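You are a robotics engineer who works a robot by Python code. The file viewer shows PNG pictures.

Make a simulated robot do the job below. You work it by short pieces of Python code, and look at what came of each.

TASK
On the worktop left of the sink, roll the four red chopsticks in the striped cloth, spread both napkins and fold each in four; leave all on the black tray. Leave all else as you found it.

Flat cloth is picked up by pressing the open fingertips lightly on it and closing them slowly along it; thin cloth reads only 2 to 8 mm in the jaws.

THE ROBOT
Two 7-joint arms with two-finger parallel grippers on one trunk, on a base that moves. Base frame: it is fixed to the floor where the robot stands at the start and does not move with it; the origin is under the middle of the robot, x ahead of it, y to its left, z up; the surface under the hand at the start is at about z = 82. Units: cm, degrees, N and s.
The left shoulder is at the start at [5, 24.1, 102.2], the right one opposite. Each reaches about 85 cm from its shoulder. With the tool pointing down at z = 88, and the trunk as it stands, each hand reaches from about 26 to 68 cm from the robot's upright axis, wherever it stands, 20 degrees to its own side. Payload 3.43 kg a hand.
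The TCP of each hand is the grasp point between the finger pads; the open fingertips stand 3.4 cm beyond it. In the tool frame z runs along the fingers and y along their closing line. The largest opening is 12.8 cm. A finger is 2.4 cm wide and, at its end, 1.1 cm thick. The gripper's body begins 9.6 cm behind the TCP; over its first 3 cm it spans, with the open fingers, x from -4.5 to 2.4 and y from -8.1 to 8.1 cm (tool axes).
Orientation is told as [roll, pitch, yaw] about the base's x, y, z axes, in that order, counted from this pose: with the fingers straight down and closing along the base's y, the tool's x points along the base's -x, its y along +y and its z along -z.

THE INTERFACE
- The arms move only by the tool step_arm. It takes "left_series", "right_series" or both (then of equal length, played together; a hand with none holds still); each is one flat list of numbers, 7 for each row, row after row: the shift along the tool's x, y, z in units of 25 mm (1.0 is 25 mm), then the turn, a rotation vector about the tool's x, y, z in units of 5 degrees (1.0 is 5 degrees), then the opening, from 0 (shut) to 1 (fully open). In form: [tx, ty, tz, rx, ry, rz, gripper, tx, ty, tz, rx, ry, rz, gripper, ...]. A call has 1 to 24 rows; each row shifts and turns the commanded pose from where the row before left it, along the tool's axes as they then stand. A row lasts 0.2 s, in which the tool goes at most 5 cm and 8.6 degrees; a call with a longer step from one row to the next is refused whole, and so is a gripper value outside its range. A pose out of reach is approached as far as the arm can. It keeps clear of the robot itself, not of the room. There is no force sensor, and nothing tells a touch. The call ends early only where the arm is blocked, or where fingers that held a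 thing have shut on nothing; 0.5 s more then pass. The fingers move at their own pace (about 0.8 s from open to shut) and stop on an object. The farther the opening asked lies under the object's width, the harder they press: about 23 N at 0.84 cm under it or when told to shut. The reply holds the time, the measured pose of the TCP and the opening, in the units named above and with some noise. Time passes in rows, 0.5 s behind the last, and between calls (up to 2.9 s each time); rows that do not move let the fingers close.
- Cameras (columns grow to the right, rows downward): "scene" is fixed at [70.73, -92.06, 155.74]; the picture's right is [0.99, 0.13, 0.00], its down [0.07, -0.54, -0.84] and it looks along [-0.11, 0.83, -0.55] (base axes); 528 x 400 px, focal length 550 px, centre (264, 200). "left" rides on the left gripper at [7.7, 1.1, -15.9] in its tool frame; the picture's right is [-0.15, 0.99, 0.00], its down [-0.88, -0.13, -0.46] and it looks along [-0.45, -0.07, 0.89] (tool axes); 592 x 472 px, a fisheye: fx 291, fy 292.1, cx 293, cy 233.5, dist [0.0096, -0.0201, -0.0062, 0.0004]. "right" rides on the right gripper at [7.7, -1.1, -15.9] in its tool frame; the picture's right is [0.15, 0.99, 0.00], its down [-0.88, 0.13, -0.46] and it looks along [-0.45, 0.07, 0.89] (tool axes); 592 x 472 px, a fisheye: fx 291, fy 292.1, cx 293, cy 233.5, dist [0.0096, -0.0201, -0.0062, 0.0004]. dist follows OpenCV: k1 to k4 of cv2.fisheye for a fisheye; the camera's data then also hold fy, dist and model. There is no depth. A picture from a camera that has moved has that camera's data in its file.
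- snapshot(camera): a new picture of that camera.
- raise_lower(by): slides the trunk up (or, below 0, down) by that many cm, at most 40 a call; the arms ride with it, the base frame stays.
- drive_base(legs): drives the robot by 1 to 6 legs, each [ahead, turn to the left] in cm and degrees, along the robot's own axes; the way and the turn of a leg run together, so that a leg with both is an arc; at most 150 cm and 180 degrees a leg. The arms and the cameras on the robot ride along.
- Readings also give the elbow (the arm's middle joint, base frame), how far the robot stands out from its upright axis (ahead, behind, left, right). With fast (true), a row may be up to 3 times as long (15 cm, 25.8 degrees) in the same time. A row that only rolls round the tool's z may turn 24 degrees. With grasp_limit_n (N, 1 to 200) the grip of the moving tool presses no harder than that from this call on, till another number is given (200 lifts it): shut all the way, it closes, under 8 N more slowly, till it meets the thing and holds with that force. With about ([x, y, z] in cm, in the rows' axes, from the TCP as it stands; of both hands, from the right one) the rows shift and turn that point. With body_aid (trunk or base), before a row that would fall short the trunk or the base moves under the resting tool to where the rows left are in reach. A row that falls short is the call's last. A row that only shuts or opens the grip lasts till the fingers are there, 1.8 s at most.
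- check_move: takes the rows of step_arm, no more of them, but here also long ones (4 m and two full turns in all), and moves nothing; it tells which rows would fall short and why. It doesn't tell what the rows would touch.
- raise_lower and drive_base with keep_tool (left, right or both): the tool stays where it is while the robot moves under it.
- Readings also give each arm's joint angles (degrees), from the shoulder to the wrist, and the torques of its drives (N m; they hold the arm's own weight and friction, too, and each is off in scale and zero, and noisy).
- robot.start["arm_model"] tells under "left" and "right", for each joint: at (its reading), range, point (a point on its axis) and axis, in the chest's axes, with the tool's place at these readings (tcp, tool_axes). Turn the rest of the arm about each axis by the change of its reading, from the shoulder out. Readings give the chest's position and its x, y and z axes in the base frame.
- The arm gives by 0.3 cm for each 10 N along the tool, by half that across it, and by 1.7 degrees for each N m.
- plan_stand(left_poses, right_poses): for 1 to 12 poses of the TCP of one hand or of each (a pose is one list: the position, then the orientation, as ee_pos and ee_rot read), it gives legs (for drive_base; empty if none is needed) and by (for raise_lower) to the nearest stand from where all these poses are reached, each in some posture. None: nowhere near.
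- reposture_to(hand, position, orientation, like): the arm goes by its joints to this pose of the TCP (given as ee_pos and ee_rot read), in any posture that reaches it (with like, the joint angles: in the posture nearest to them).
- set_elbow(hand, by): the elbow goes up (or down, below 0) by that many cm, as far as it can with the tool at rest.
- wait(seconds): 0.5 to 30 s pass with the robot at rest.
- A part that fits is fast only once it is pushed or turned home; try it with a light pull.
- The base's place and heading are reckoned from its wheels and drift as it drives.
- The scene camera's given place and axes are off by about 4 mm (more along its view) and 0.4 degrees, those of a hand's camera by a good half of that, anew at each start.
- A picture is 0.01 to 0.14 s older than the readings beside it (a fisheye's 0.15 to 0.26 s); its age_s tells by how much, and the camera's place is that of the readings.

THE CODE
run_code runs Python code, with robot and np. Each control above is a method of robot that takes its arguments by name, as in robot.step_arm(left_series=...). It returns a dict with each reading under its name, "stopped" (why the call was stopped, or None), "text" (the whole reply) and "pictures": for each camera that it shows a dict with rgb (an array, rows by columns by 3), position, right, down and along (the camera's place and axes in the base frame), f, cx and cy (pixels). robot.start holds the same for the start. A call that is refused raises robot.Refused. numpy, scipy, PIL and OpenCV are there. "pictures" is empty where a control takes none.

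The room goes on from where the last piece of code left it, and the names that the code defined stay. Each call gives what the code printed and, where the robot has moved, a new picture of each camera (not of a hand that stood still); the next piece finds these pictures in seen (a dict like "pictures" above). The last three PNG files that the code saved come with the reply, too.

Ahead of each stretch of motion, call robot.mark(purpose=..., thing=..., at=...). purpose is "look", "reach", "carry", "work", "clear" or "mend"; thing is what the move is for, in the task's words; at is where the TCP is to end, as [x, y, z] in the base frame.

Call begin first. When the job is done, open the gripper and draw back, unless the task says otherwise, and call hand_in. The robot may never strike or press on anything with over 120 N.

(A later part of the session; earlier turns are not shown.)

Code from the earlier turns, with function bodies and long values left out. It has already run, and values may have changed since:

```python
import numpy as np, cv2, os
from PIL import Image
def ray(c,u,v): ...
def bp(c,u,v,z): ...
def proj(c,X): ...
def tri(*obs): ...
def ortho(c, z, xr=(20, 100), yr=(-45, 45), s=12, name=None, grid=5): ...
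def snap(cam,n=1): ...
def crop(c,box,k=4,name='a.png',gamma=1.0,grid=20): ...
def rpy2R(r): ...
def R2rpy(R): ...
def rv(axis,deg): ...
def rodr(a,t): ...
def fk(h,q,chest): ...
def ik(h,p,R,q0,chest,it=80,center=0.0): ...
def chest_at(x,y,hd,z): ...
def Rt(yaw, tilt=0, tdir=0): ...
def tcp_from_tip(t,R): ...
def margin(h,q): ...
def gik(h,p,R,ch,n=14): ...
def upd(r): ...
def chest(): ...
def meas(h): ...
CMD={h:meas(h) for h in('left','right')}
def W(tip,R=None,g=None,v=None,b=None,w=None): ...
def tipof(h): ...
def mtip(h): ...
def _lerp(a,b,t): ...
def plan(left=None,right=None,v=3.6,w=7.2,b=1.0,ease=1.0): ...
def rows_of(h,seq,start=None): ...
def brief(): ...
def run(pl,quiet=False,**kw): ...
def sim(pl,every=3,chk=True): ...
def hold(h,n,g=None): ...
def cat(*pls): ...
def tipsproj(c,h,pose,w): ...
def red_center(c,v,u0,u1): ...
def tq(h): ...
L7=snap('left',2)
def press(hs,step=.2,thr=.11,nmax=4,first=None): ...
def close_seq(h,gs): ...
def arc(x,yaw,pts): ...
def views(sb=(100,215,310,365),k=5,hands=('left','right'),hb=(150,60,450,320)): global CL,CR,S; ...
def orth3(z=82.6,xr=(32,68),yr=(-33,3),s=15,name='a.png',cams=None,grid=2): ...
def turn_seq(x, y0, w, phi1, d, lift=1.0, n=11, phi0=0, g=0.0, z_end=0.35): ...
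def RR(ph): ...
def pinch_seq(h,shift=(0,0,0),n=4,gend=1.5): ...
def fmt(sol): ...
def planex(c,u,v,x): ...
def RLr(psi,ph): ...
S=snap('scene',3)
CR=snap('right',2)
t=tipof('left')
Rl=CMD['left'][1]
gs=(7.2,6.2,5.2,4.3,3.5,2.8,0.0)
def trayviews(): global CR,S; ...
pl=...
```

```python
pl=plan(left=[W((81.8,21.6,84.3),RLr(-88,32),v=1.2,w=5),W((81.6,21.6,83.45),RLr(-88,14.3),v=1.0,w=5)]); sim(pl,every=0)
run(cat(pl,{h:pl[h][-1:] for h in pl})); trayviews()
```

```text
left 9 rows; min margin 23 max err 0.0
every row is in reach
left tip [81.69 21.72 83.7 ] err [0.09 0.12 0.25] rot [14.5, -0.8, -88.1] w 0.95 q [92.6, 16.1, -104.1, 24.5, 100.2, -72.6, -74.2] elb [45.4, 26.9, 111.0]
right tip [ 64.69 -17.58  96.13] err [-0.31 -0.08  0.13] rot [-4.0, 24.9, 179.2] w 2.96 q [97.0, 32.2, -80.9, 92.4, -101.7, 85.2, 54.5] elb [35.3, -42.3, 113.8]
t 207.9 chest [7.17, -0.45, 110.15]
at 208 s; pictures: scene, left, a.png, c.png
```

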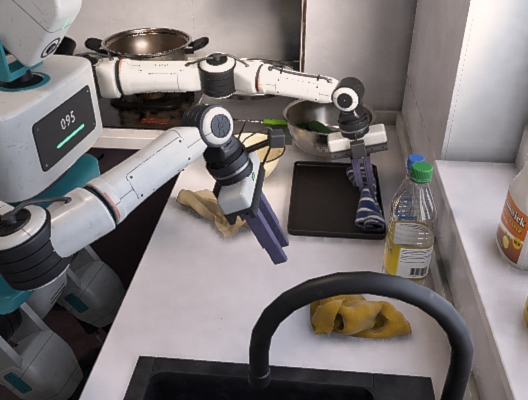

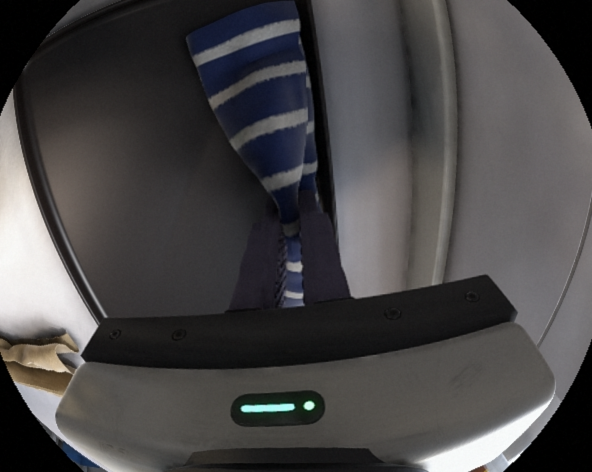

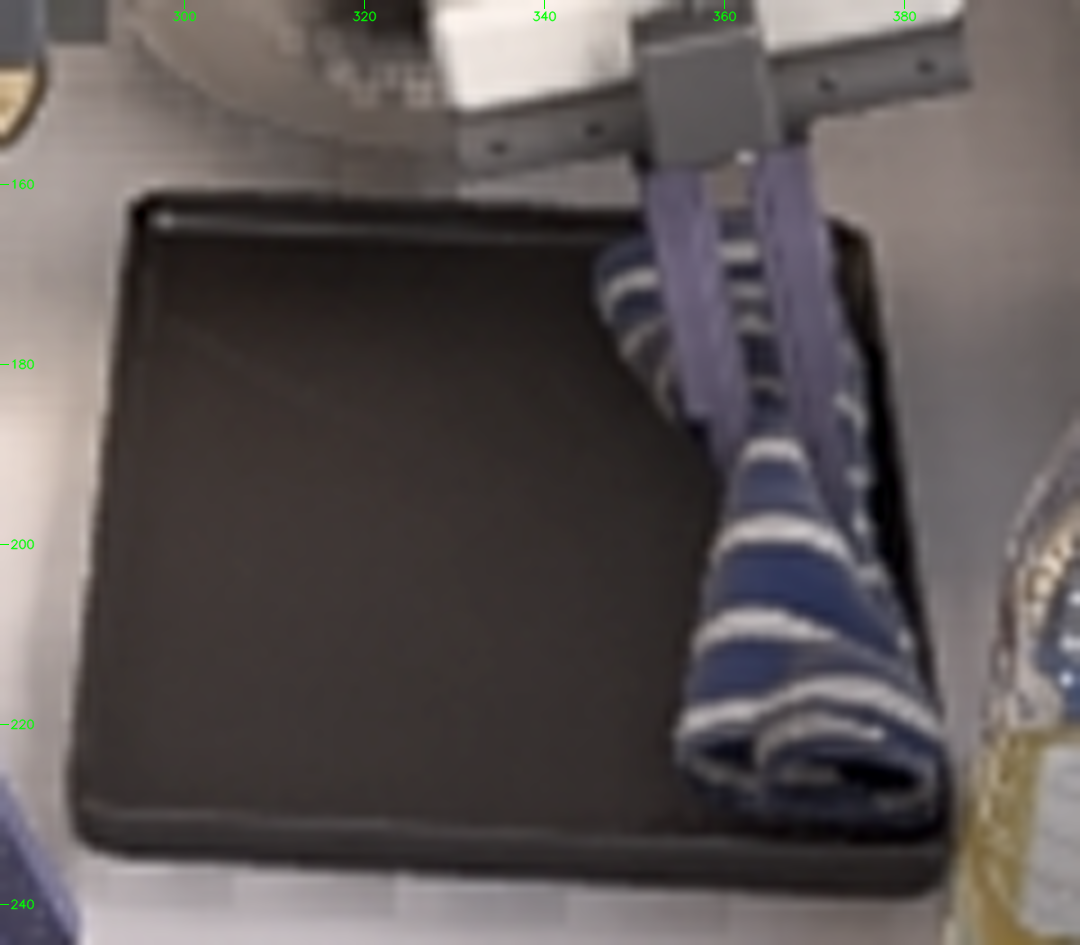

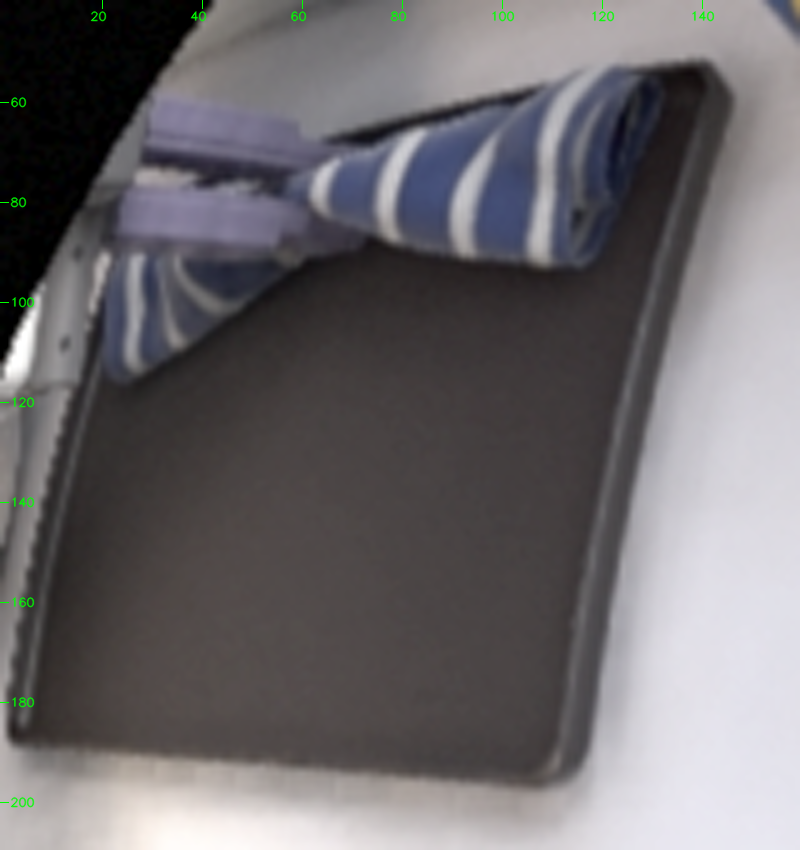

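```python
robot.mark(purpose='clear',thing='rolled striped cloth',at=[75,22,93])
t=tipof('left');Rl=CMD['left'][1];ax=Rl[:,2]
seq=[(t+[0,0,.6],Rl,0.0),(t+[0,0,.7],Rl,1.8),(t+[-.2,0,.8],Rl,2.7),(t+[-.4,0,1.0],Rl,3.5),(t+[-.6,0,1.2],Rl,4.2)]
run({'left':seq},quiet=True)
pl=plan(left=[W(tipof('left')-5*ax,v=1.8),W((75,21,91),Rt(-80,6,2))]); run(cat(pl,{h:pl[h][-1:] for h in pl}))
trayviews(); CL=snap('left',2)
Image.fromarray(np.hstack([ortho(c,84,xr=(60,88),yr=(3,42),s=20,grid=2) for c in (CL,S)])).save('b.png')
```

```text
left tip [75.03 21.23 90.67] err [ 0.03  0.23 -0.33] rot [5.7, -1.3, -80.1] w 4.17 q [102.8, 24.4, -105.2, 43.3, 103.0, -86.4, -56.9] elb [43.9, 31.3, 116.0]
right tip [ 64.77 -17.56  96.09] err [-0.23 -0.06  0.09] rot [-4.0, 24.8, 179.2] w 2.96 q [97.0, 32.2, -80.8, 92.3, -101.6, 85.2, 54.5] elb [35.3, -42.3, 113.8]
t 211.1 chest [7.26, -0.41, 110.1]
at 211 s; pictures: scene, left, a.png, c.png, b.png
```

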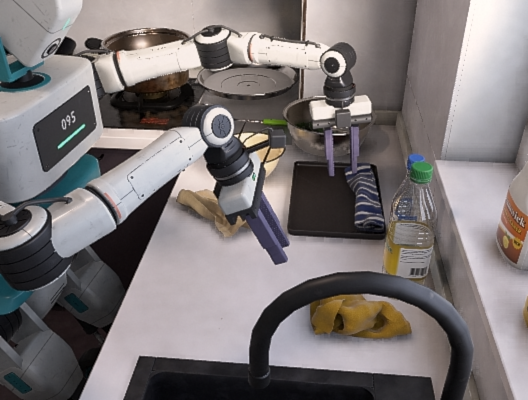

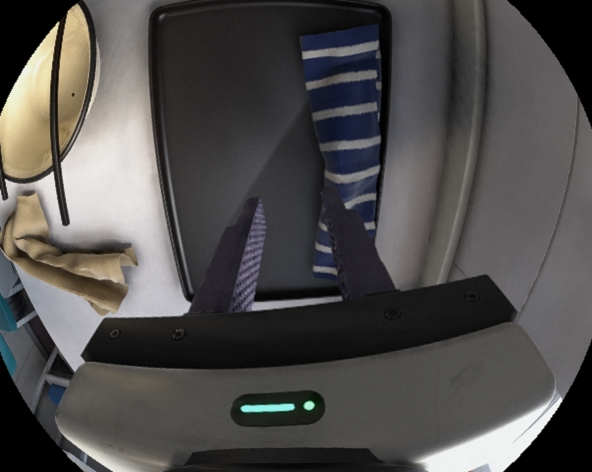

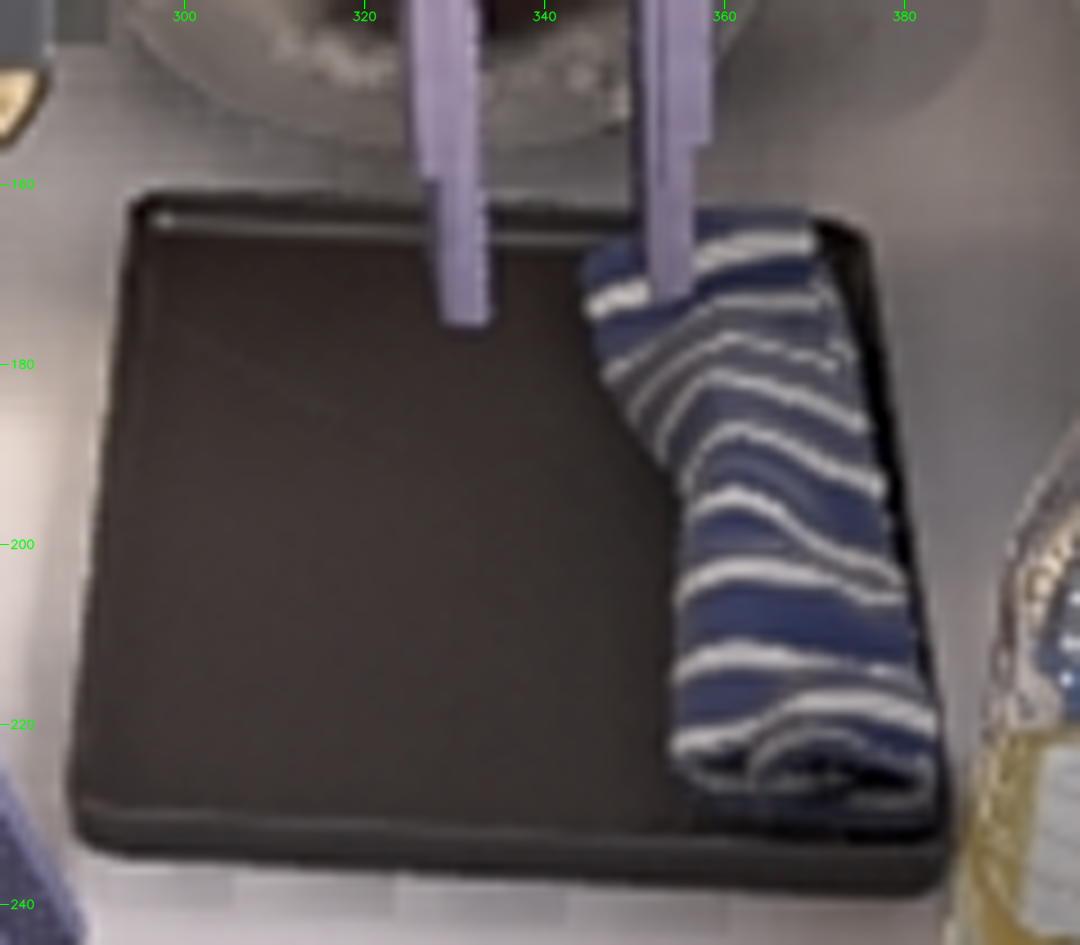

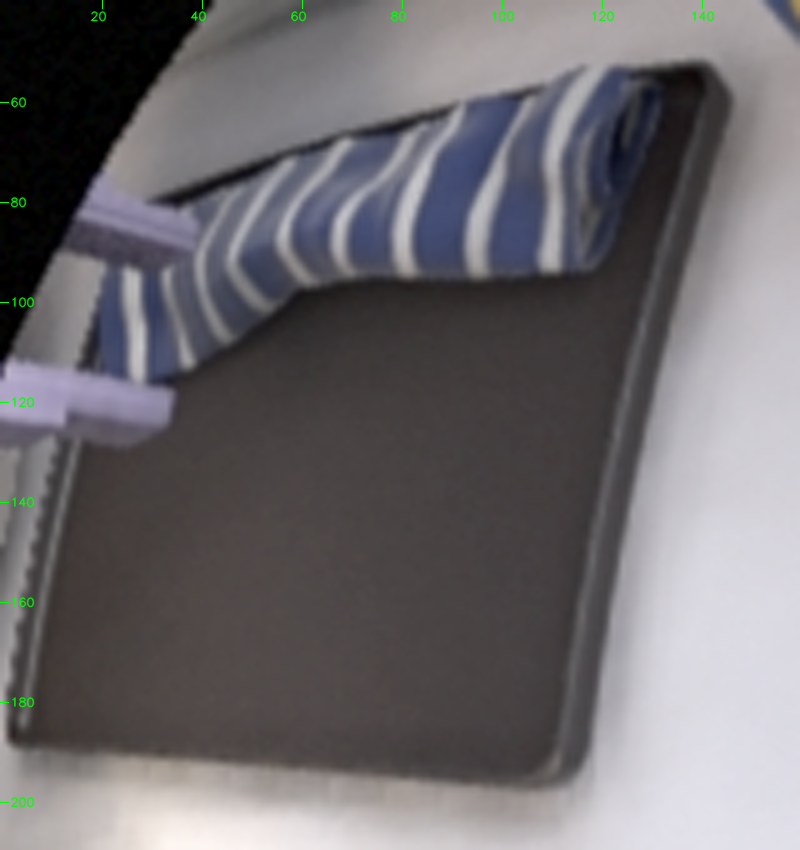

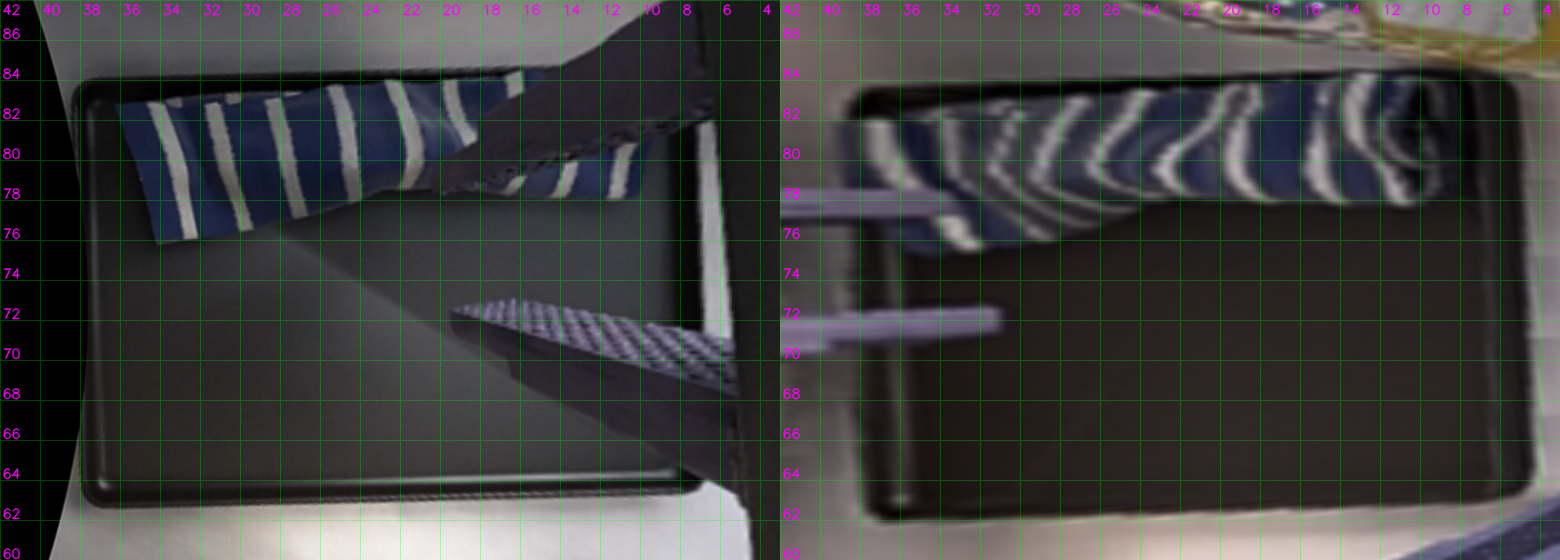

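```python
robot.mark(purpose='mend',thing='rolled striped cloth',at=[77.2,31.5,86.6])
pl=plan(left=[W((73,31.3,86.5),RLr(-88,3),1.5),W((73.3,31.5,83.25),RLr(-88,3),v=1.5,b=.4),W((77.8,31.6,83.35),RLr(-88,8.5),v=.9)]); sim(pl,every=0)
run(pl,quiet=True)
pl=plan(left=[W((76,31.3,84.2),RLr(-88,6),v=1.2),W((73,26,91),RLr(-88,2),v=2.5)]); run(cat(pl,{h:pl[h][-1:] for h in pl}))
trayviews(); CL=snap('left',2)
Image.fromarray(np.hstack([ortho(c,84,xr=(60,88),yr=(3,42),s=20,grid=2) for c in (CL,S)])).save('b.png')
```

```text
left 12 rows; min margin 27 max err 0.0
every row is in reach
left tip [73.03 26.3  90.65] err [ 0.03  0.3  -0.35] rot [2.3, -0.4, -87.8] w 1.46 q [103.3, 30.1, -105.6, 44.6, 103.9, -89.8, -69.1] elb [43.0, 34.3, 116.0]
right tip [ 64.76 -17.55  96.1 ] err [-0.24 -0.05  0.1 ] rot [-4.0, 24.8, 179.2] w 2.96 q [97.0, 32.2, -80.8, 92.4, -101.6, 85.2, 54.5] elb [35.3, -42.3, 113.8]
t 215.9 chest [7.24, -0.41, 110.15]
at 216 s; pictures: scene, left, a.png, c.png, b.png
```

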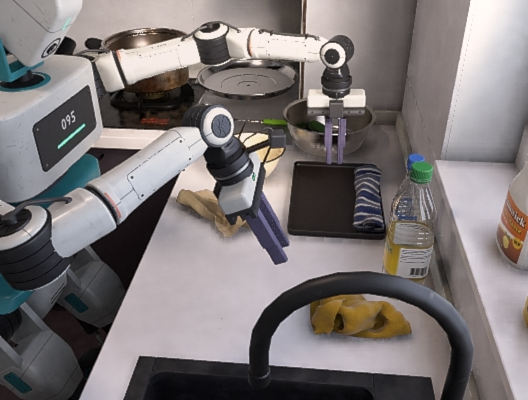

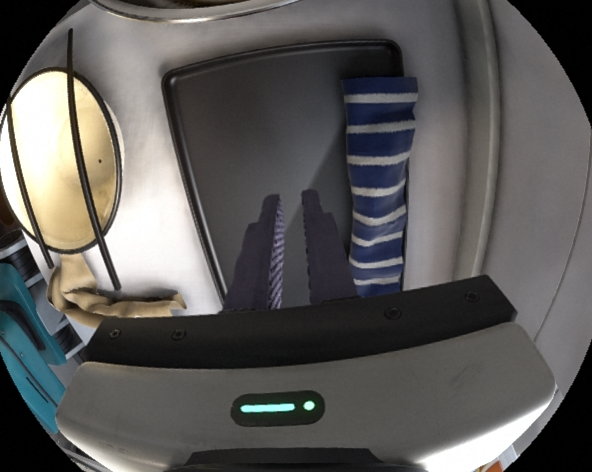

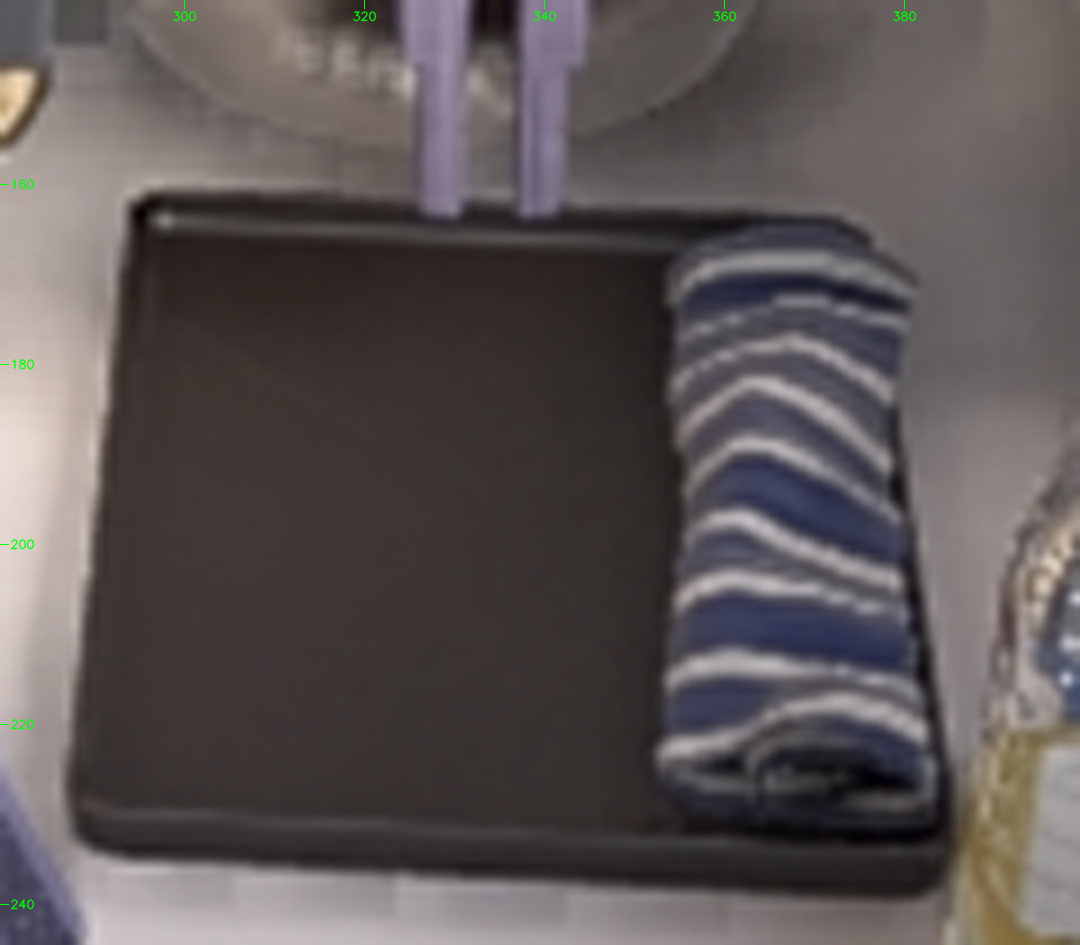

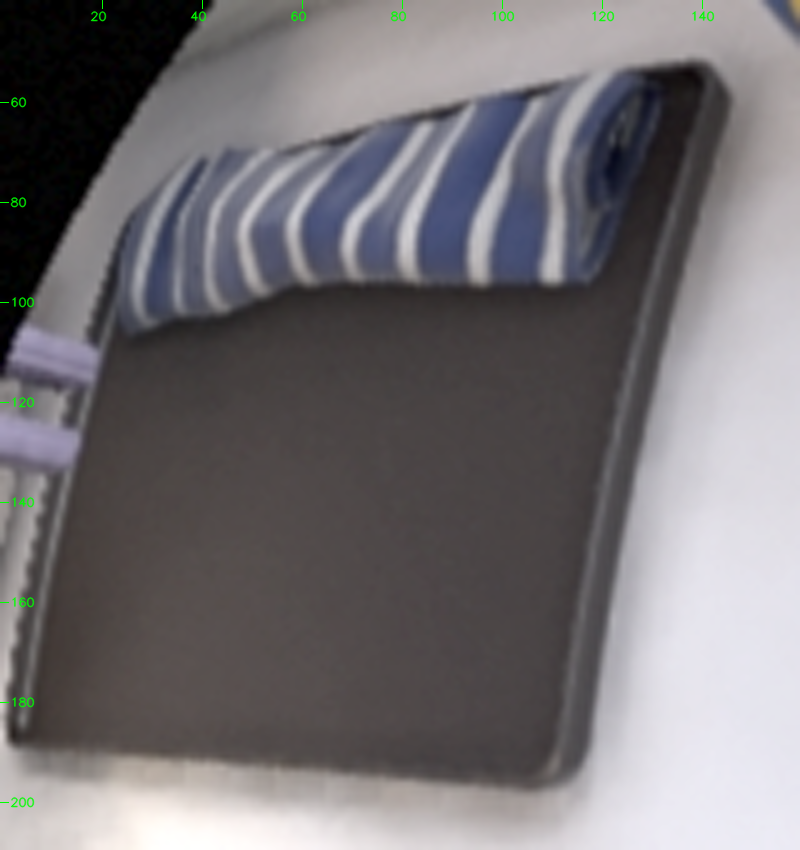

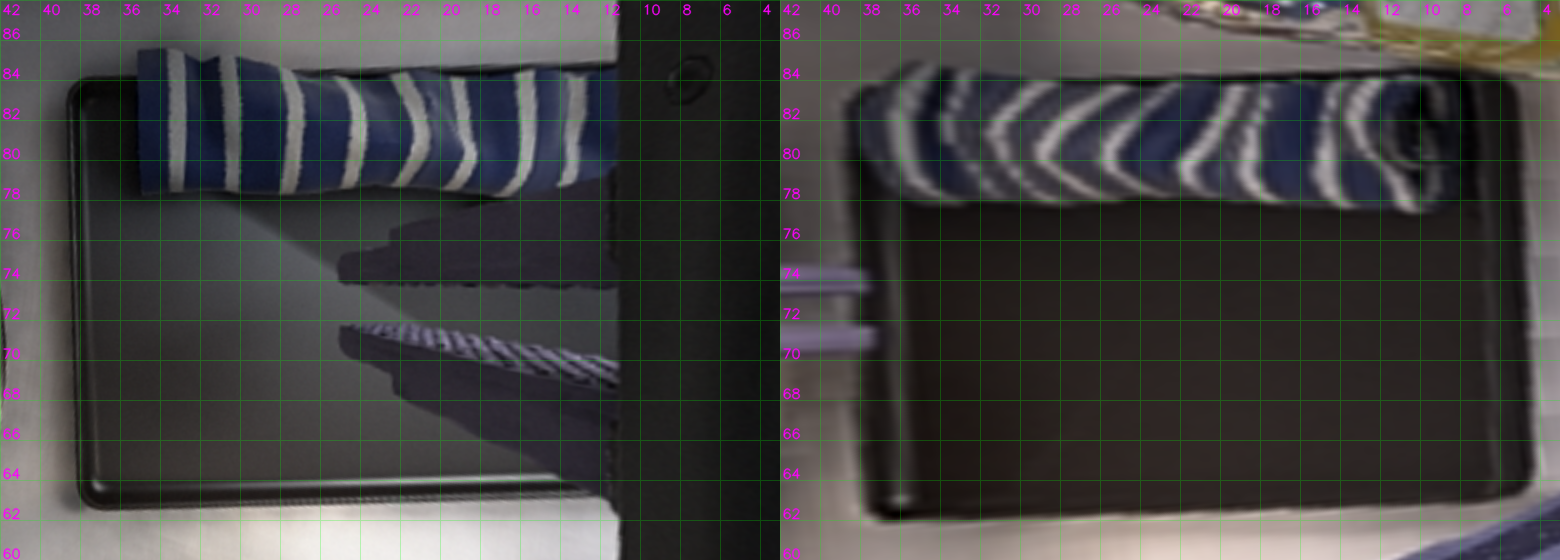

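```python
import glob
print(sorted(glob.glob('*'))[:20], len(glob.glob('*')))
CR=snap('right',6)
def enh(c,box,k,name,sig=1.2,amt=1.2,gamma=.8,grid=10):
    c2=dict(c); f=c['rgb'].astype(np.float32); c2['rgb']=np.clip(f+amt*(f-cv2.GaussianBlur(f,(0,0),sig)),0,255).astype(np.uint8)
    return crop(c2,box,k,name,gamma,grid)
enh(CR,(250,30,370,180),7,'b.png')
enh(L7,(0,160,160,360),5,'a.png')
print(tri((CR,314,109),(S,343.5,298.7)),tri((CR,354,146),(S,329,333)),tri((CR,342.5,166),(S,315,334)))
```

```text
['a.png', 'b.png', 'c.png', 'now.json', 'pics', 'printed.txt'] 6
(array([ 75.55, -18.33,  87.77]), [np.float64(0.2168343188057386), np.float64(0.21683431880570325)]) (array([ 73.33, -23.56,  84.25]), [np.float64(0.16458025598979248), np.float64(0.1645802559897728)]) (array([ 70.98, -22.73,  82.81]), [np.float64(0.22393705433354688), np.float64(0.22393705433356167)])
at 216 s; pictures: b.png, a.png
```

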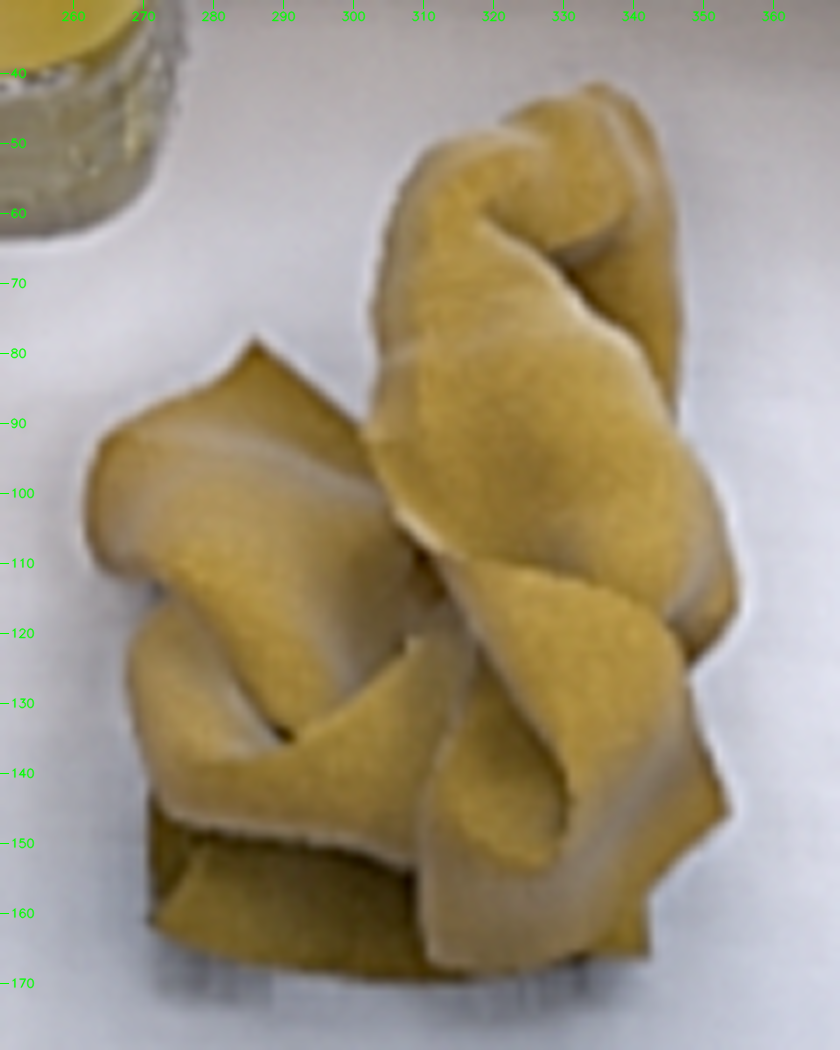

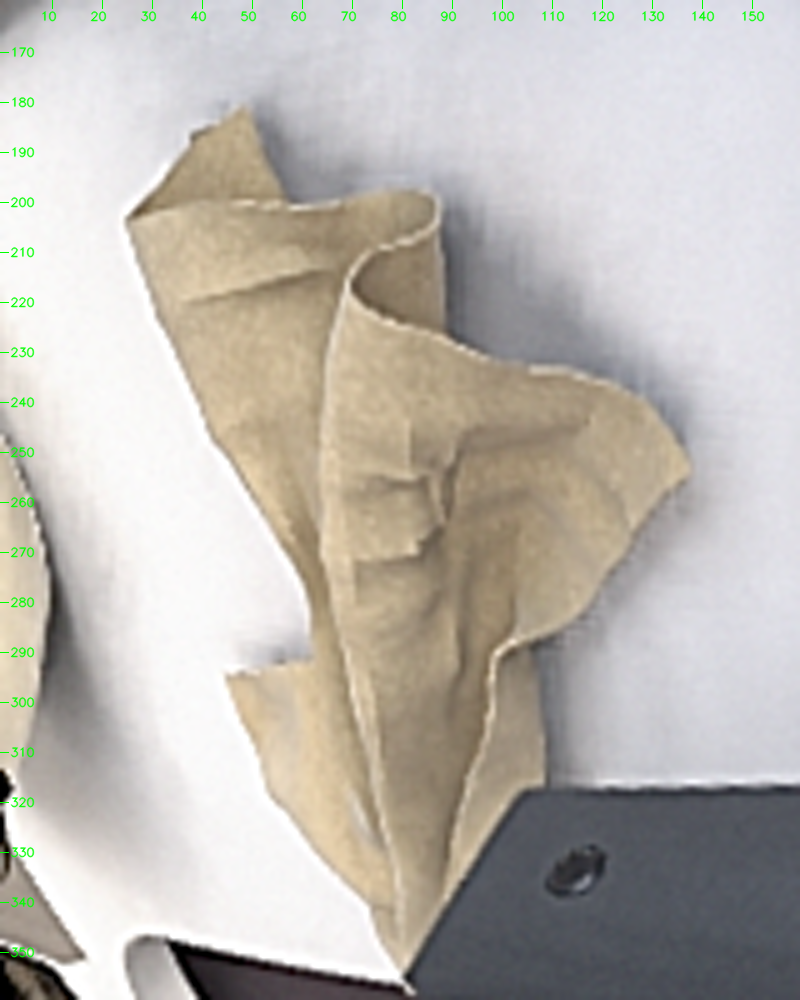

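```python
fs=sorted(glob.glob('pics/*'),key=os.path.getmtime); print(len(fs)); print([os.path.basename(f) for f in fs][:12],[os.path.basename(f) for f in fs][-8:])
```

```text
882
['213_right.png', '294_right.json', '147_right.json', '222_right.json', '136_right.png', '220_scene.json', '001_scene.png', '371_right.json', '308_scene.json', '178_left.png', '014_left.png', '257_scene.png'] ['120_left.json', '069_right.png', '279_left.json', '061_left.png', '085_scene.json', '084_left.png', '017_right.png', '344_right.json']
at 216 s; pictures: none, as the robot has not moved
```

```python
import json
def loadpic(f):
    j=json.load(open(f.replace('.png','.json'))); j=j.get('camera',j) if isinstance(j.get('camera',None),dict) else j
    c={k:(np.array(v,float) if isinstance(v,list) else v) for k,v in j.items()}; c['rgb']=np.array(Image.open(f).convert('RGB')); return c
print(open('pics/213_right.json').read())
cands=[];seenp=[]
for f in sorted(glob.glob('pics/*_left.png')+glob.glob('pics/*_right.png')):
    c=loadpic(f); X=np.array([75,-18,85.]); uv=proj(c,X); d=np.linalg.norm(X-c['position'])
    if 40<uv[0]<555 and 30<uv[1]<270 and not any(np.linalg.norm(c['position']-p)<3 for p in seenp):
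        seenp.append(c['position']); cands.append((d,f,uv,c['position']))
cands.sort(key=lambda x:x[0])
for x in cands[:10]: print(x)
ims=[]
for d,f,uv,p in cands[:6]:
    c=loadpic(f); r=int(291*10.5/d); u,v=uv.astype(int); pad=np.pad(c['rgb'],((r,r),(r,r),(0,0)))
    im=cv2.resize(pad[v:v+2*r,u:u+2*r],(520,520),interpolation=cv2.INTER_CUBIC); im=(255*(im/255.)**.75).astype(np.uint8)
    for X,col in [((73.3,-23.56,84.25),(255,0,0)),((75.55,-18.33,87.77),(0,255,0)),((70.98,-22.73,82.8),(0,0,255))]:
        q=(proj(c,np.array(X))-[u-r,v-r]+.5)*520/(2*r); cv2.circle(im,tuple(int(a) for a in q),5,col,1)
    ims.append(im)
Image.fromarray(np.vstack([np.hstack(ims[:3]),np.hstack(ims[3:6])])).save('a.png')
```

```text
{"position": [38.23, -21.18, 103.06], "right": [0.9896, 0.1385, 0.0393], "down": [0.1271, -0.9687, 0.2131], "along": [0.0676, -0.2059, -0.9762], "f": 291.0, "cx": 293.0, "cy": 233.5, "fy": 292.1, "dist": [0.0096, -0.0201, -0.0062, 0.0004], "model": "fisheye", "age_s": 0.17}
(np.float64(20.622499848466482), 'pics/213_left.png', array([541.79, 125.4 ]), array([ 59.75, -10.15,  96.45]))
(np.float64(25.012502873563047), 'pics/205_left.png', array([496.25, 131.76]), array([ 59.52,  -6.35, 100.82]))
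(np.float64(33.84036199569975), 'pics/304_right.png', array([309.11, 123.97]), array([ 63.54, -17.77, 116.84]))
(np.float64(35.71274422387616), 'pics/161_right.png', array([500.58, 261.9 ]), array([ 49.68,  -6.41, 107.36]))
(np.float64(36.7023786695086), 'pics/224_left.png', array([433.65, 194.15]), array([59.85, 14.11, 94.3 ]))
(np.float64(40.727278327921695), 'pics/233_left.png', array([420.98, 226.69]), array([60.26, 18.  , 97.06]))
(np.float64(43.54914235665267), 'pics/241_right.png', array([550.3 , 231.65]), array([ 45.83,   3.3 , 109.33]))
(np.float64(52.046151634871144), 'pics/243_left.png', array([368.61, 243.87]), array([ 59.17,  27.31, 105.13]))
(np.float64(57.180257956745876), 'pics/270_left.png', array([375.61, 237.73]), array([ 47.37,  24.75, 111.05]))
at 216 s; pictures: a.png
```

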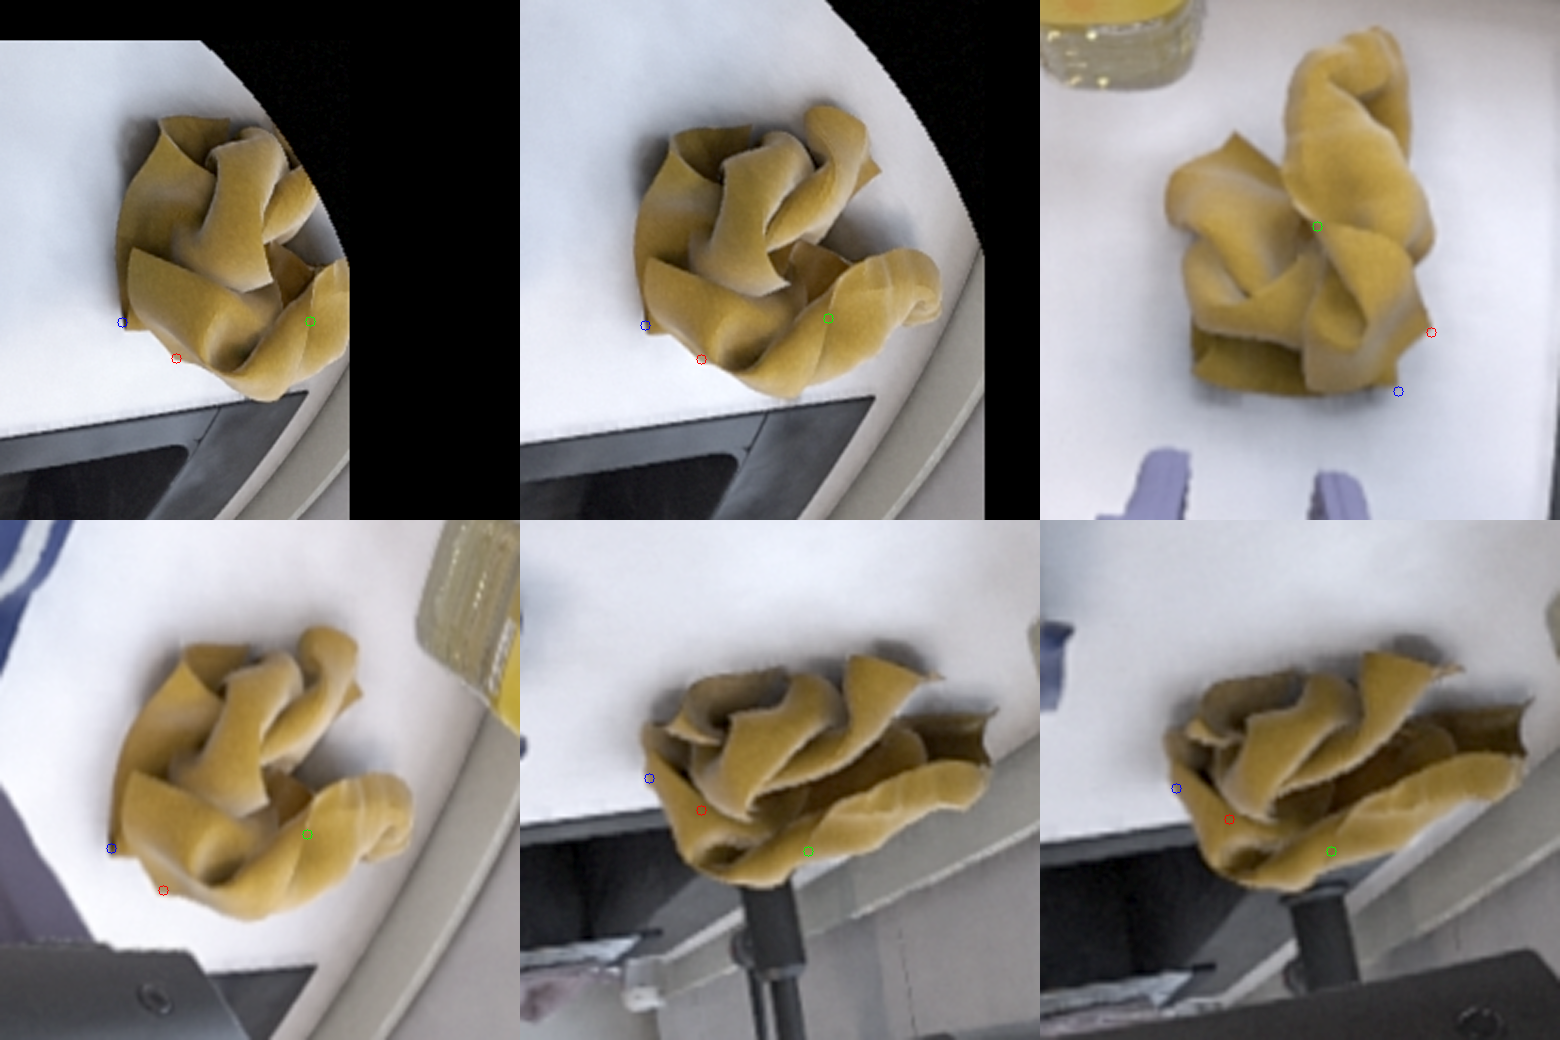

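```python
robot.mark(purpose='reach',thing='yellow napkin',at=[73.2,-22.9,86.9])
pl=plan(right=[W((73.6,-23.2,89.5),Rt(-270,10,0),3.8,w=8.4)],left=[W((64,20,97),Rt(-88,10,-30),4)]); sim(pl,every=6)
run(cat(pl,{h:pl[h][-1:] for h in pl}))
CR=snap('right',3); enh(CR,(190,110,400,320),5,'a.png')
```

```text
left 5 [68.5 23.  94. ] [104.  40. -94.  69.  97. -93. -54.] 0.0 elb [ 40.  39. 116.] wr [ 66.  24. 121.]
left 11 [64. 20. 97.] [108.  47. -92.  86.  99. -92. -42.] 0.0 elb [ 38.  42. 117.] wr [ 60.  22. 124.]
left 12 rows; min margin 22 max err 0.0
right 5 [ 69.3 -20.4  92.8] [101.  24. -92.  71. -95.  83.  88.] 0.0 elb [ 37. -38. 115.] wr [ 61. -20. 118.]
right 11 [ 73.6 -23.2  89.5] [ 97.  10. -93.  35. -88.  85. 110.] 0.0 elb [ 40. -31. 114.] wr [ 69. -23. 116.]
right 12 rows; min margin 30 max err 0.0
every row is in reach
left tip [63.97 20.31 96.69] err [-0.03  0.31 -0.31] rot [8.3, -5.7, -88.4] w 4.05 q [114.7, 46.7, -102.6, 86.2, 104.3, -86.9, -43.9] elb [37.3, 42.2, 119.2]
right tip [ 73.41 -23.26  89.56] err [-0.19 -0.06  0.06] rot [-10.2, -0.1, 90.1] w 3.86 q [92.5, 10.8, -79.2, 37.1, -101.0, 89.2, 110.0] elb [40.1, -31.8, 111.9]
t 218.9 chest [7.25, -0.42, 110.16]
at 219 s; pictures: scene, right, left, a.png
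```

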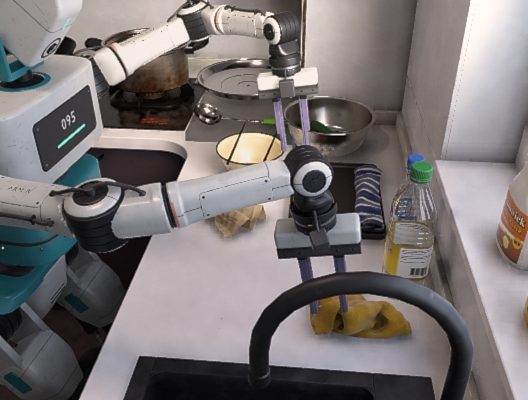

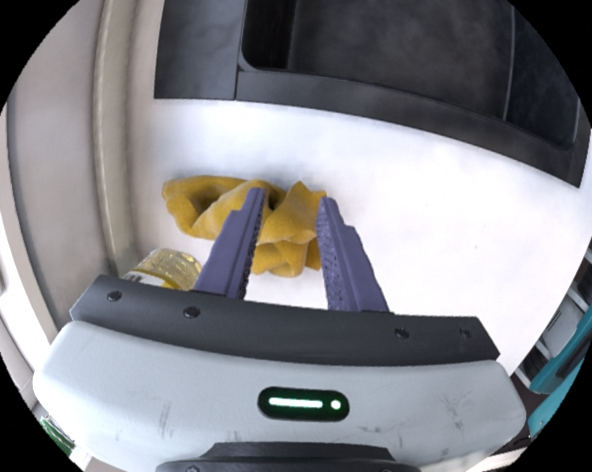

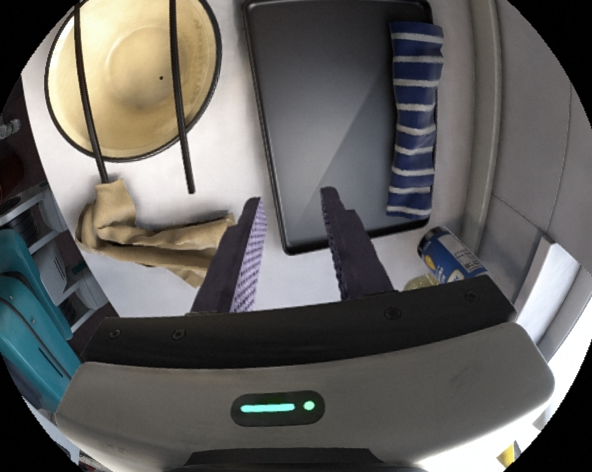

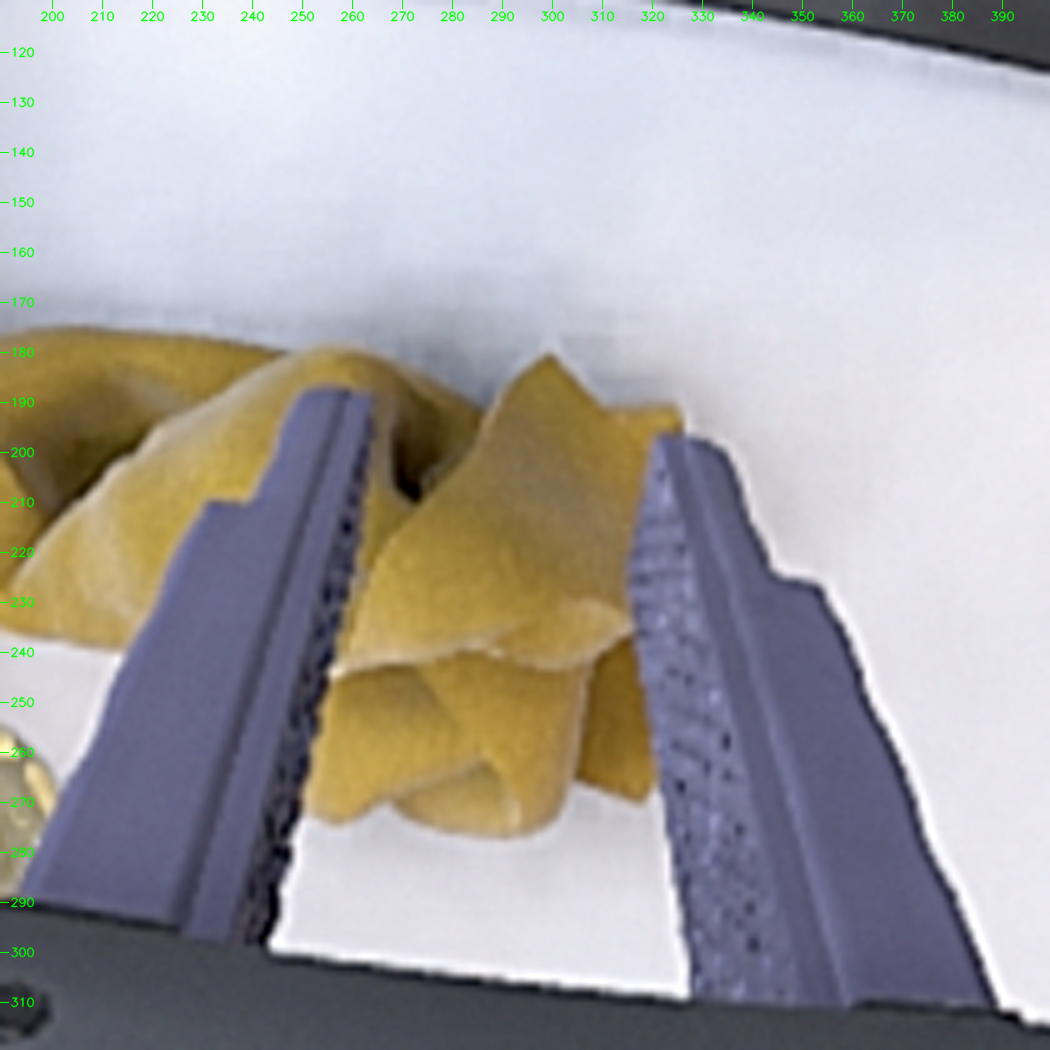

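```python
S=snap('scene',3); CR=snap('right',3); CL=snap('left',3)
from PIL import Image
Image.fromarray(np.clip(S['rgb'],0,255).astype(np.uint8)).resize((1056,800),Image.LANCZOS).save('a.png')
Image.fromarray(np.clip(CR['rgb'],0,255).astype(np.uint8)).resize((1184,944),Image.LANCZOS).save('b.png')
Image.fromarray(np.clip(CL['rgb'],0,255).astype(np.uint8)).resize((1184,944),Image.LANCZOS).save('c.png')
brief()
```

```text
left tip [63.97 20.31 96.69] err [-0.03  0.31 -0.31] rot [8.3, -5.7, -88.4] w 4.05 q [114.7, 46.7, -102.6, 86.2, 104.3, -86.9, -43.9] elb [37.3, 42.2, 119.2]
right tip [ 73.41 -23.26  89.56] err [-0.19 -0.06  0.06] rot [-10.2, -0.1, 90.1] w 3.86 q [92.5, 10.8, -79.2, 37.1, -101.0, 89.2, 110.0] elb [40.1, -31.8, 111.9]
t 218.9 chest [7.25, -0.42, 110.16]
at 219 s; pictures: a.png, b.png, c.png
```

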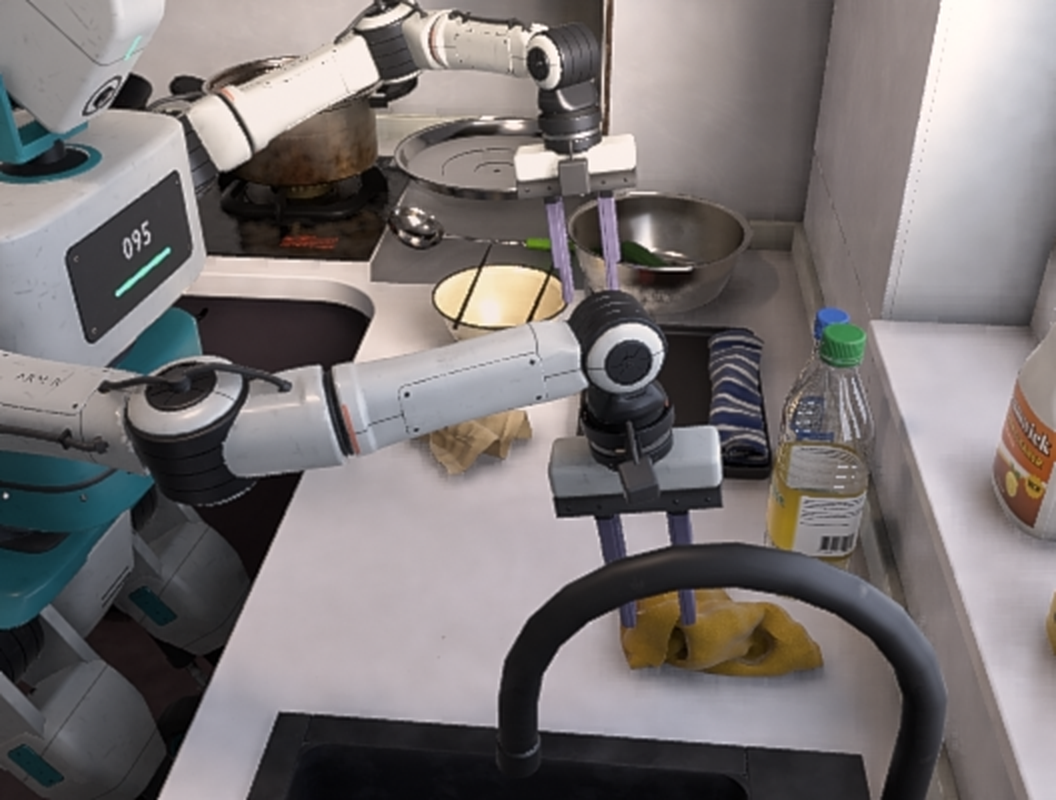

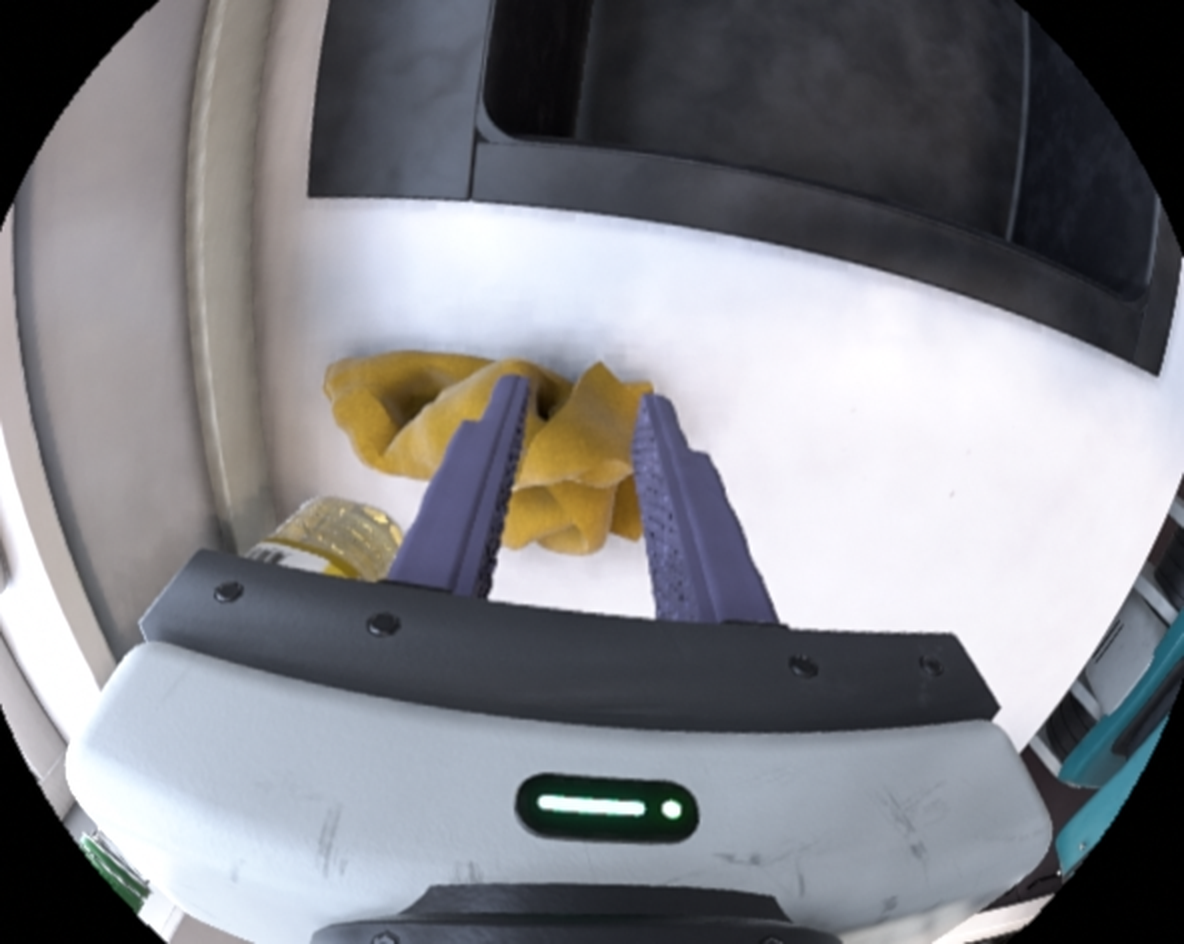

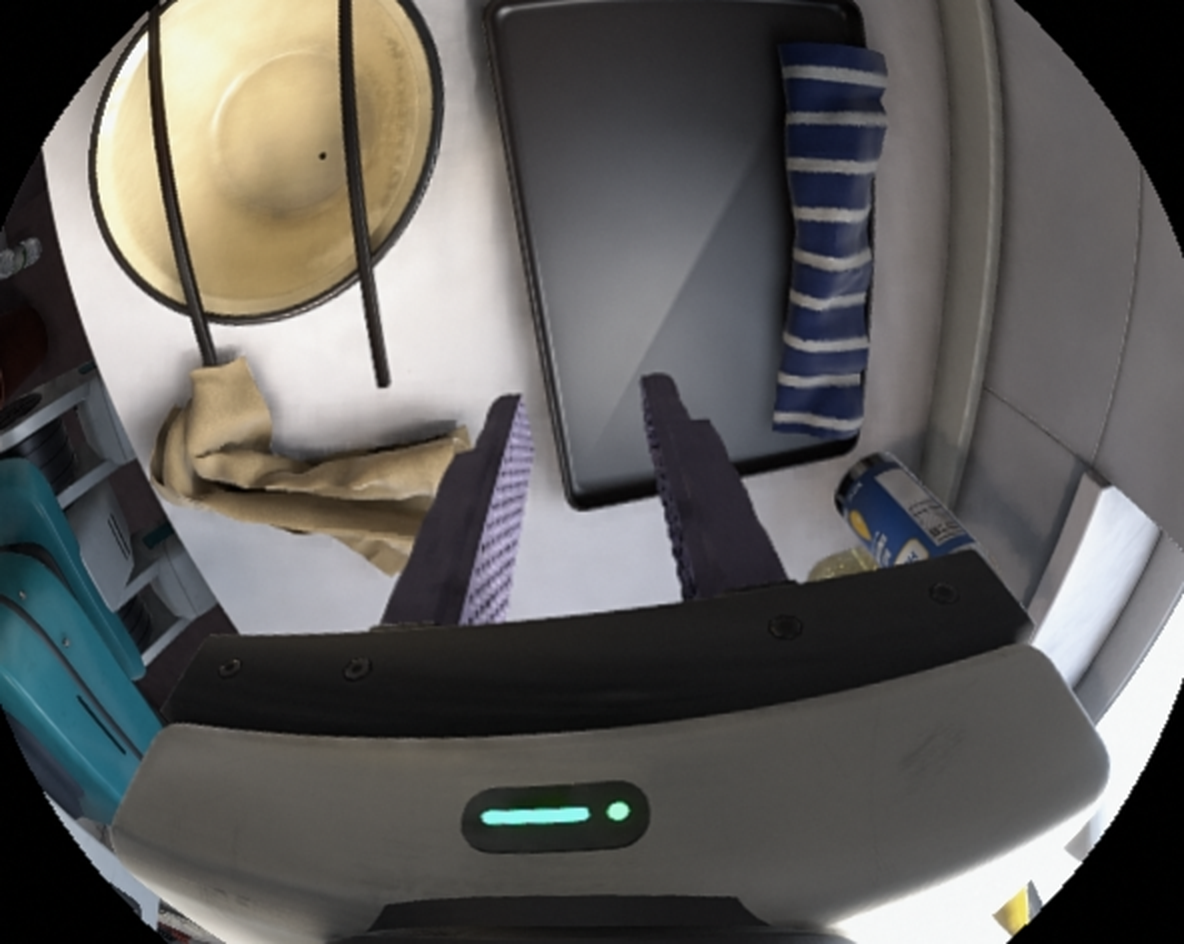

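```python
S=snap('scene',6); CR=snap('right',6)
enh(CR,(230,155,350,290),8,'a.png')
enh(S,(300,285,420,350),9,'b.png')
print(proj(CR,np.array([73.3,-23.6,84.25])),proj(S,np.array([73.3,-23.6,84.25])))
print(proj(CR,np.array([71,-22.7,82.8])),proj(S,np.array([71,-22.7,82.8])))
```

```text
[305.26 184.1 ] [329.77 332.92]
[329.96 194.02] [316.35 333.68]
at 219 s; pictures: a.png, b.png
```

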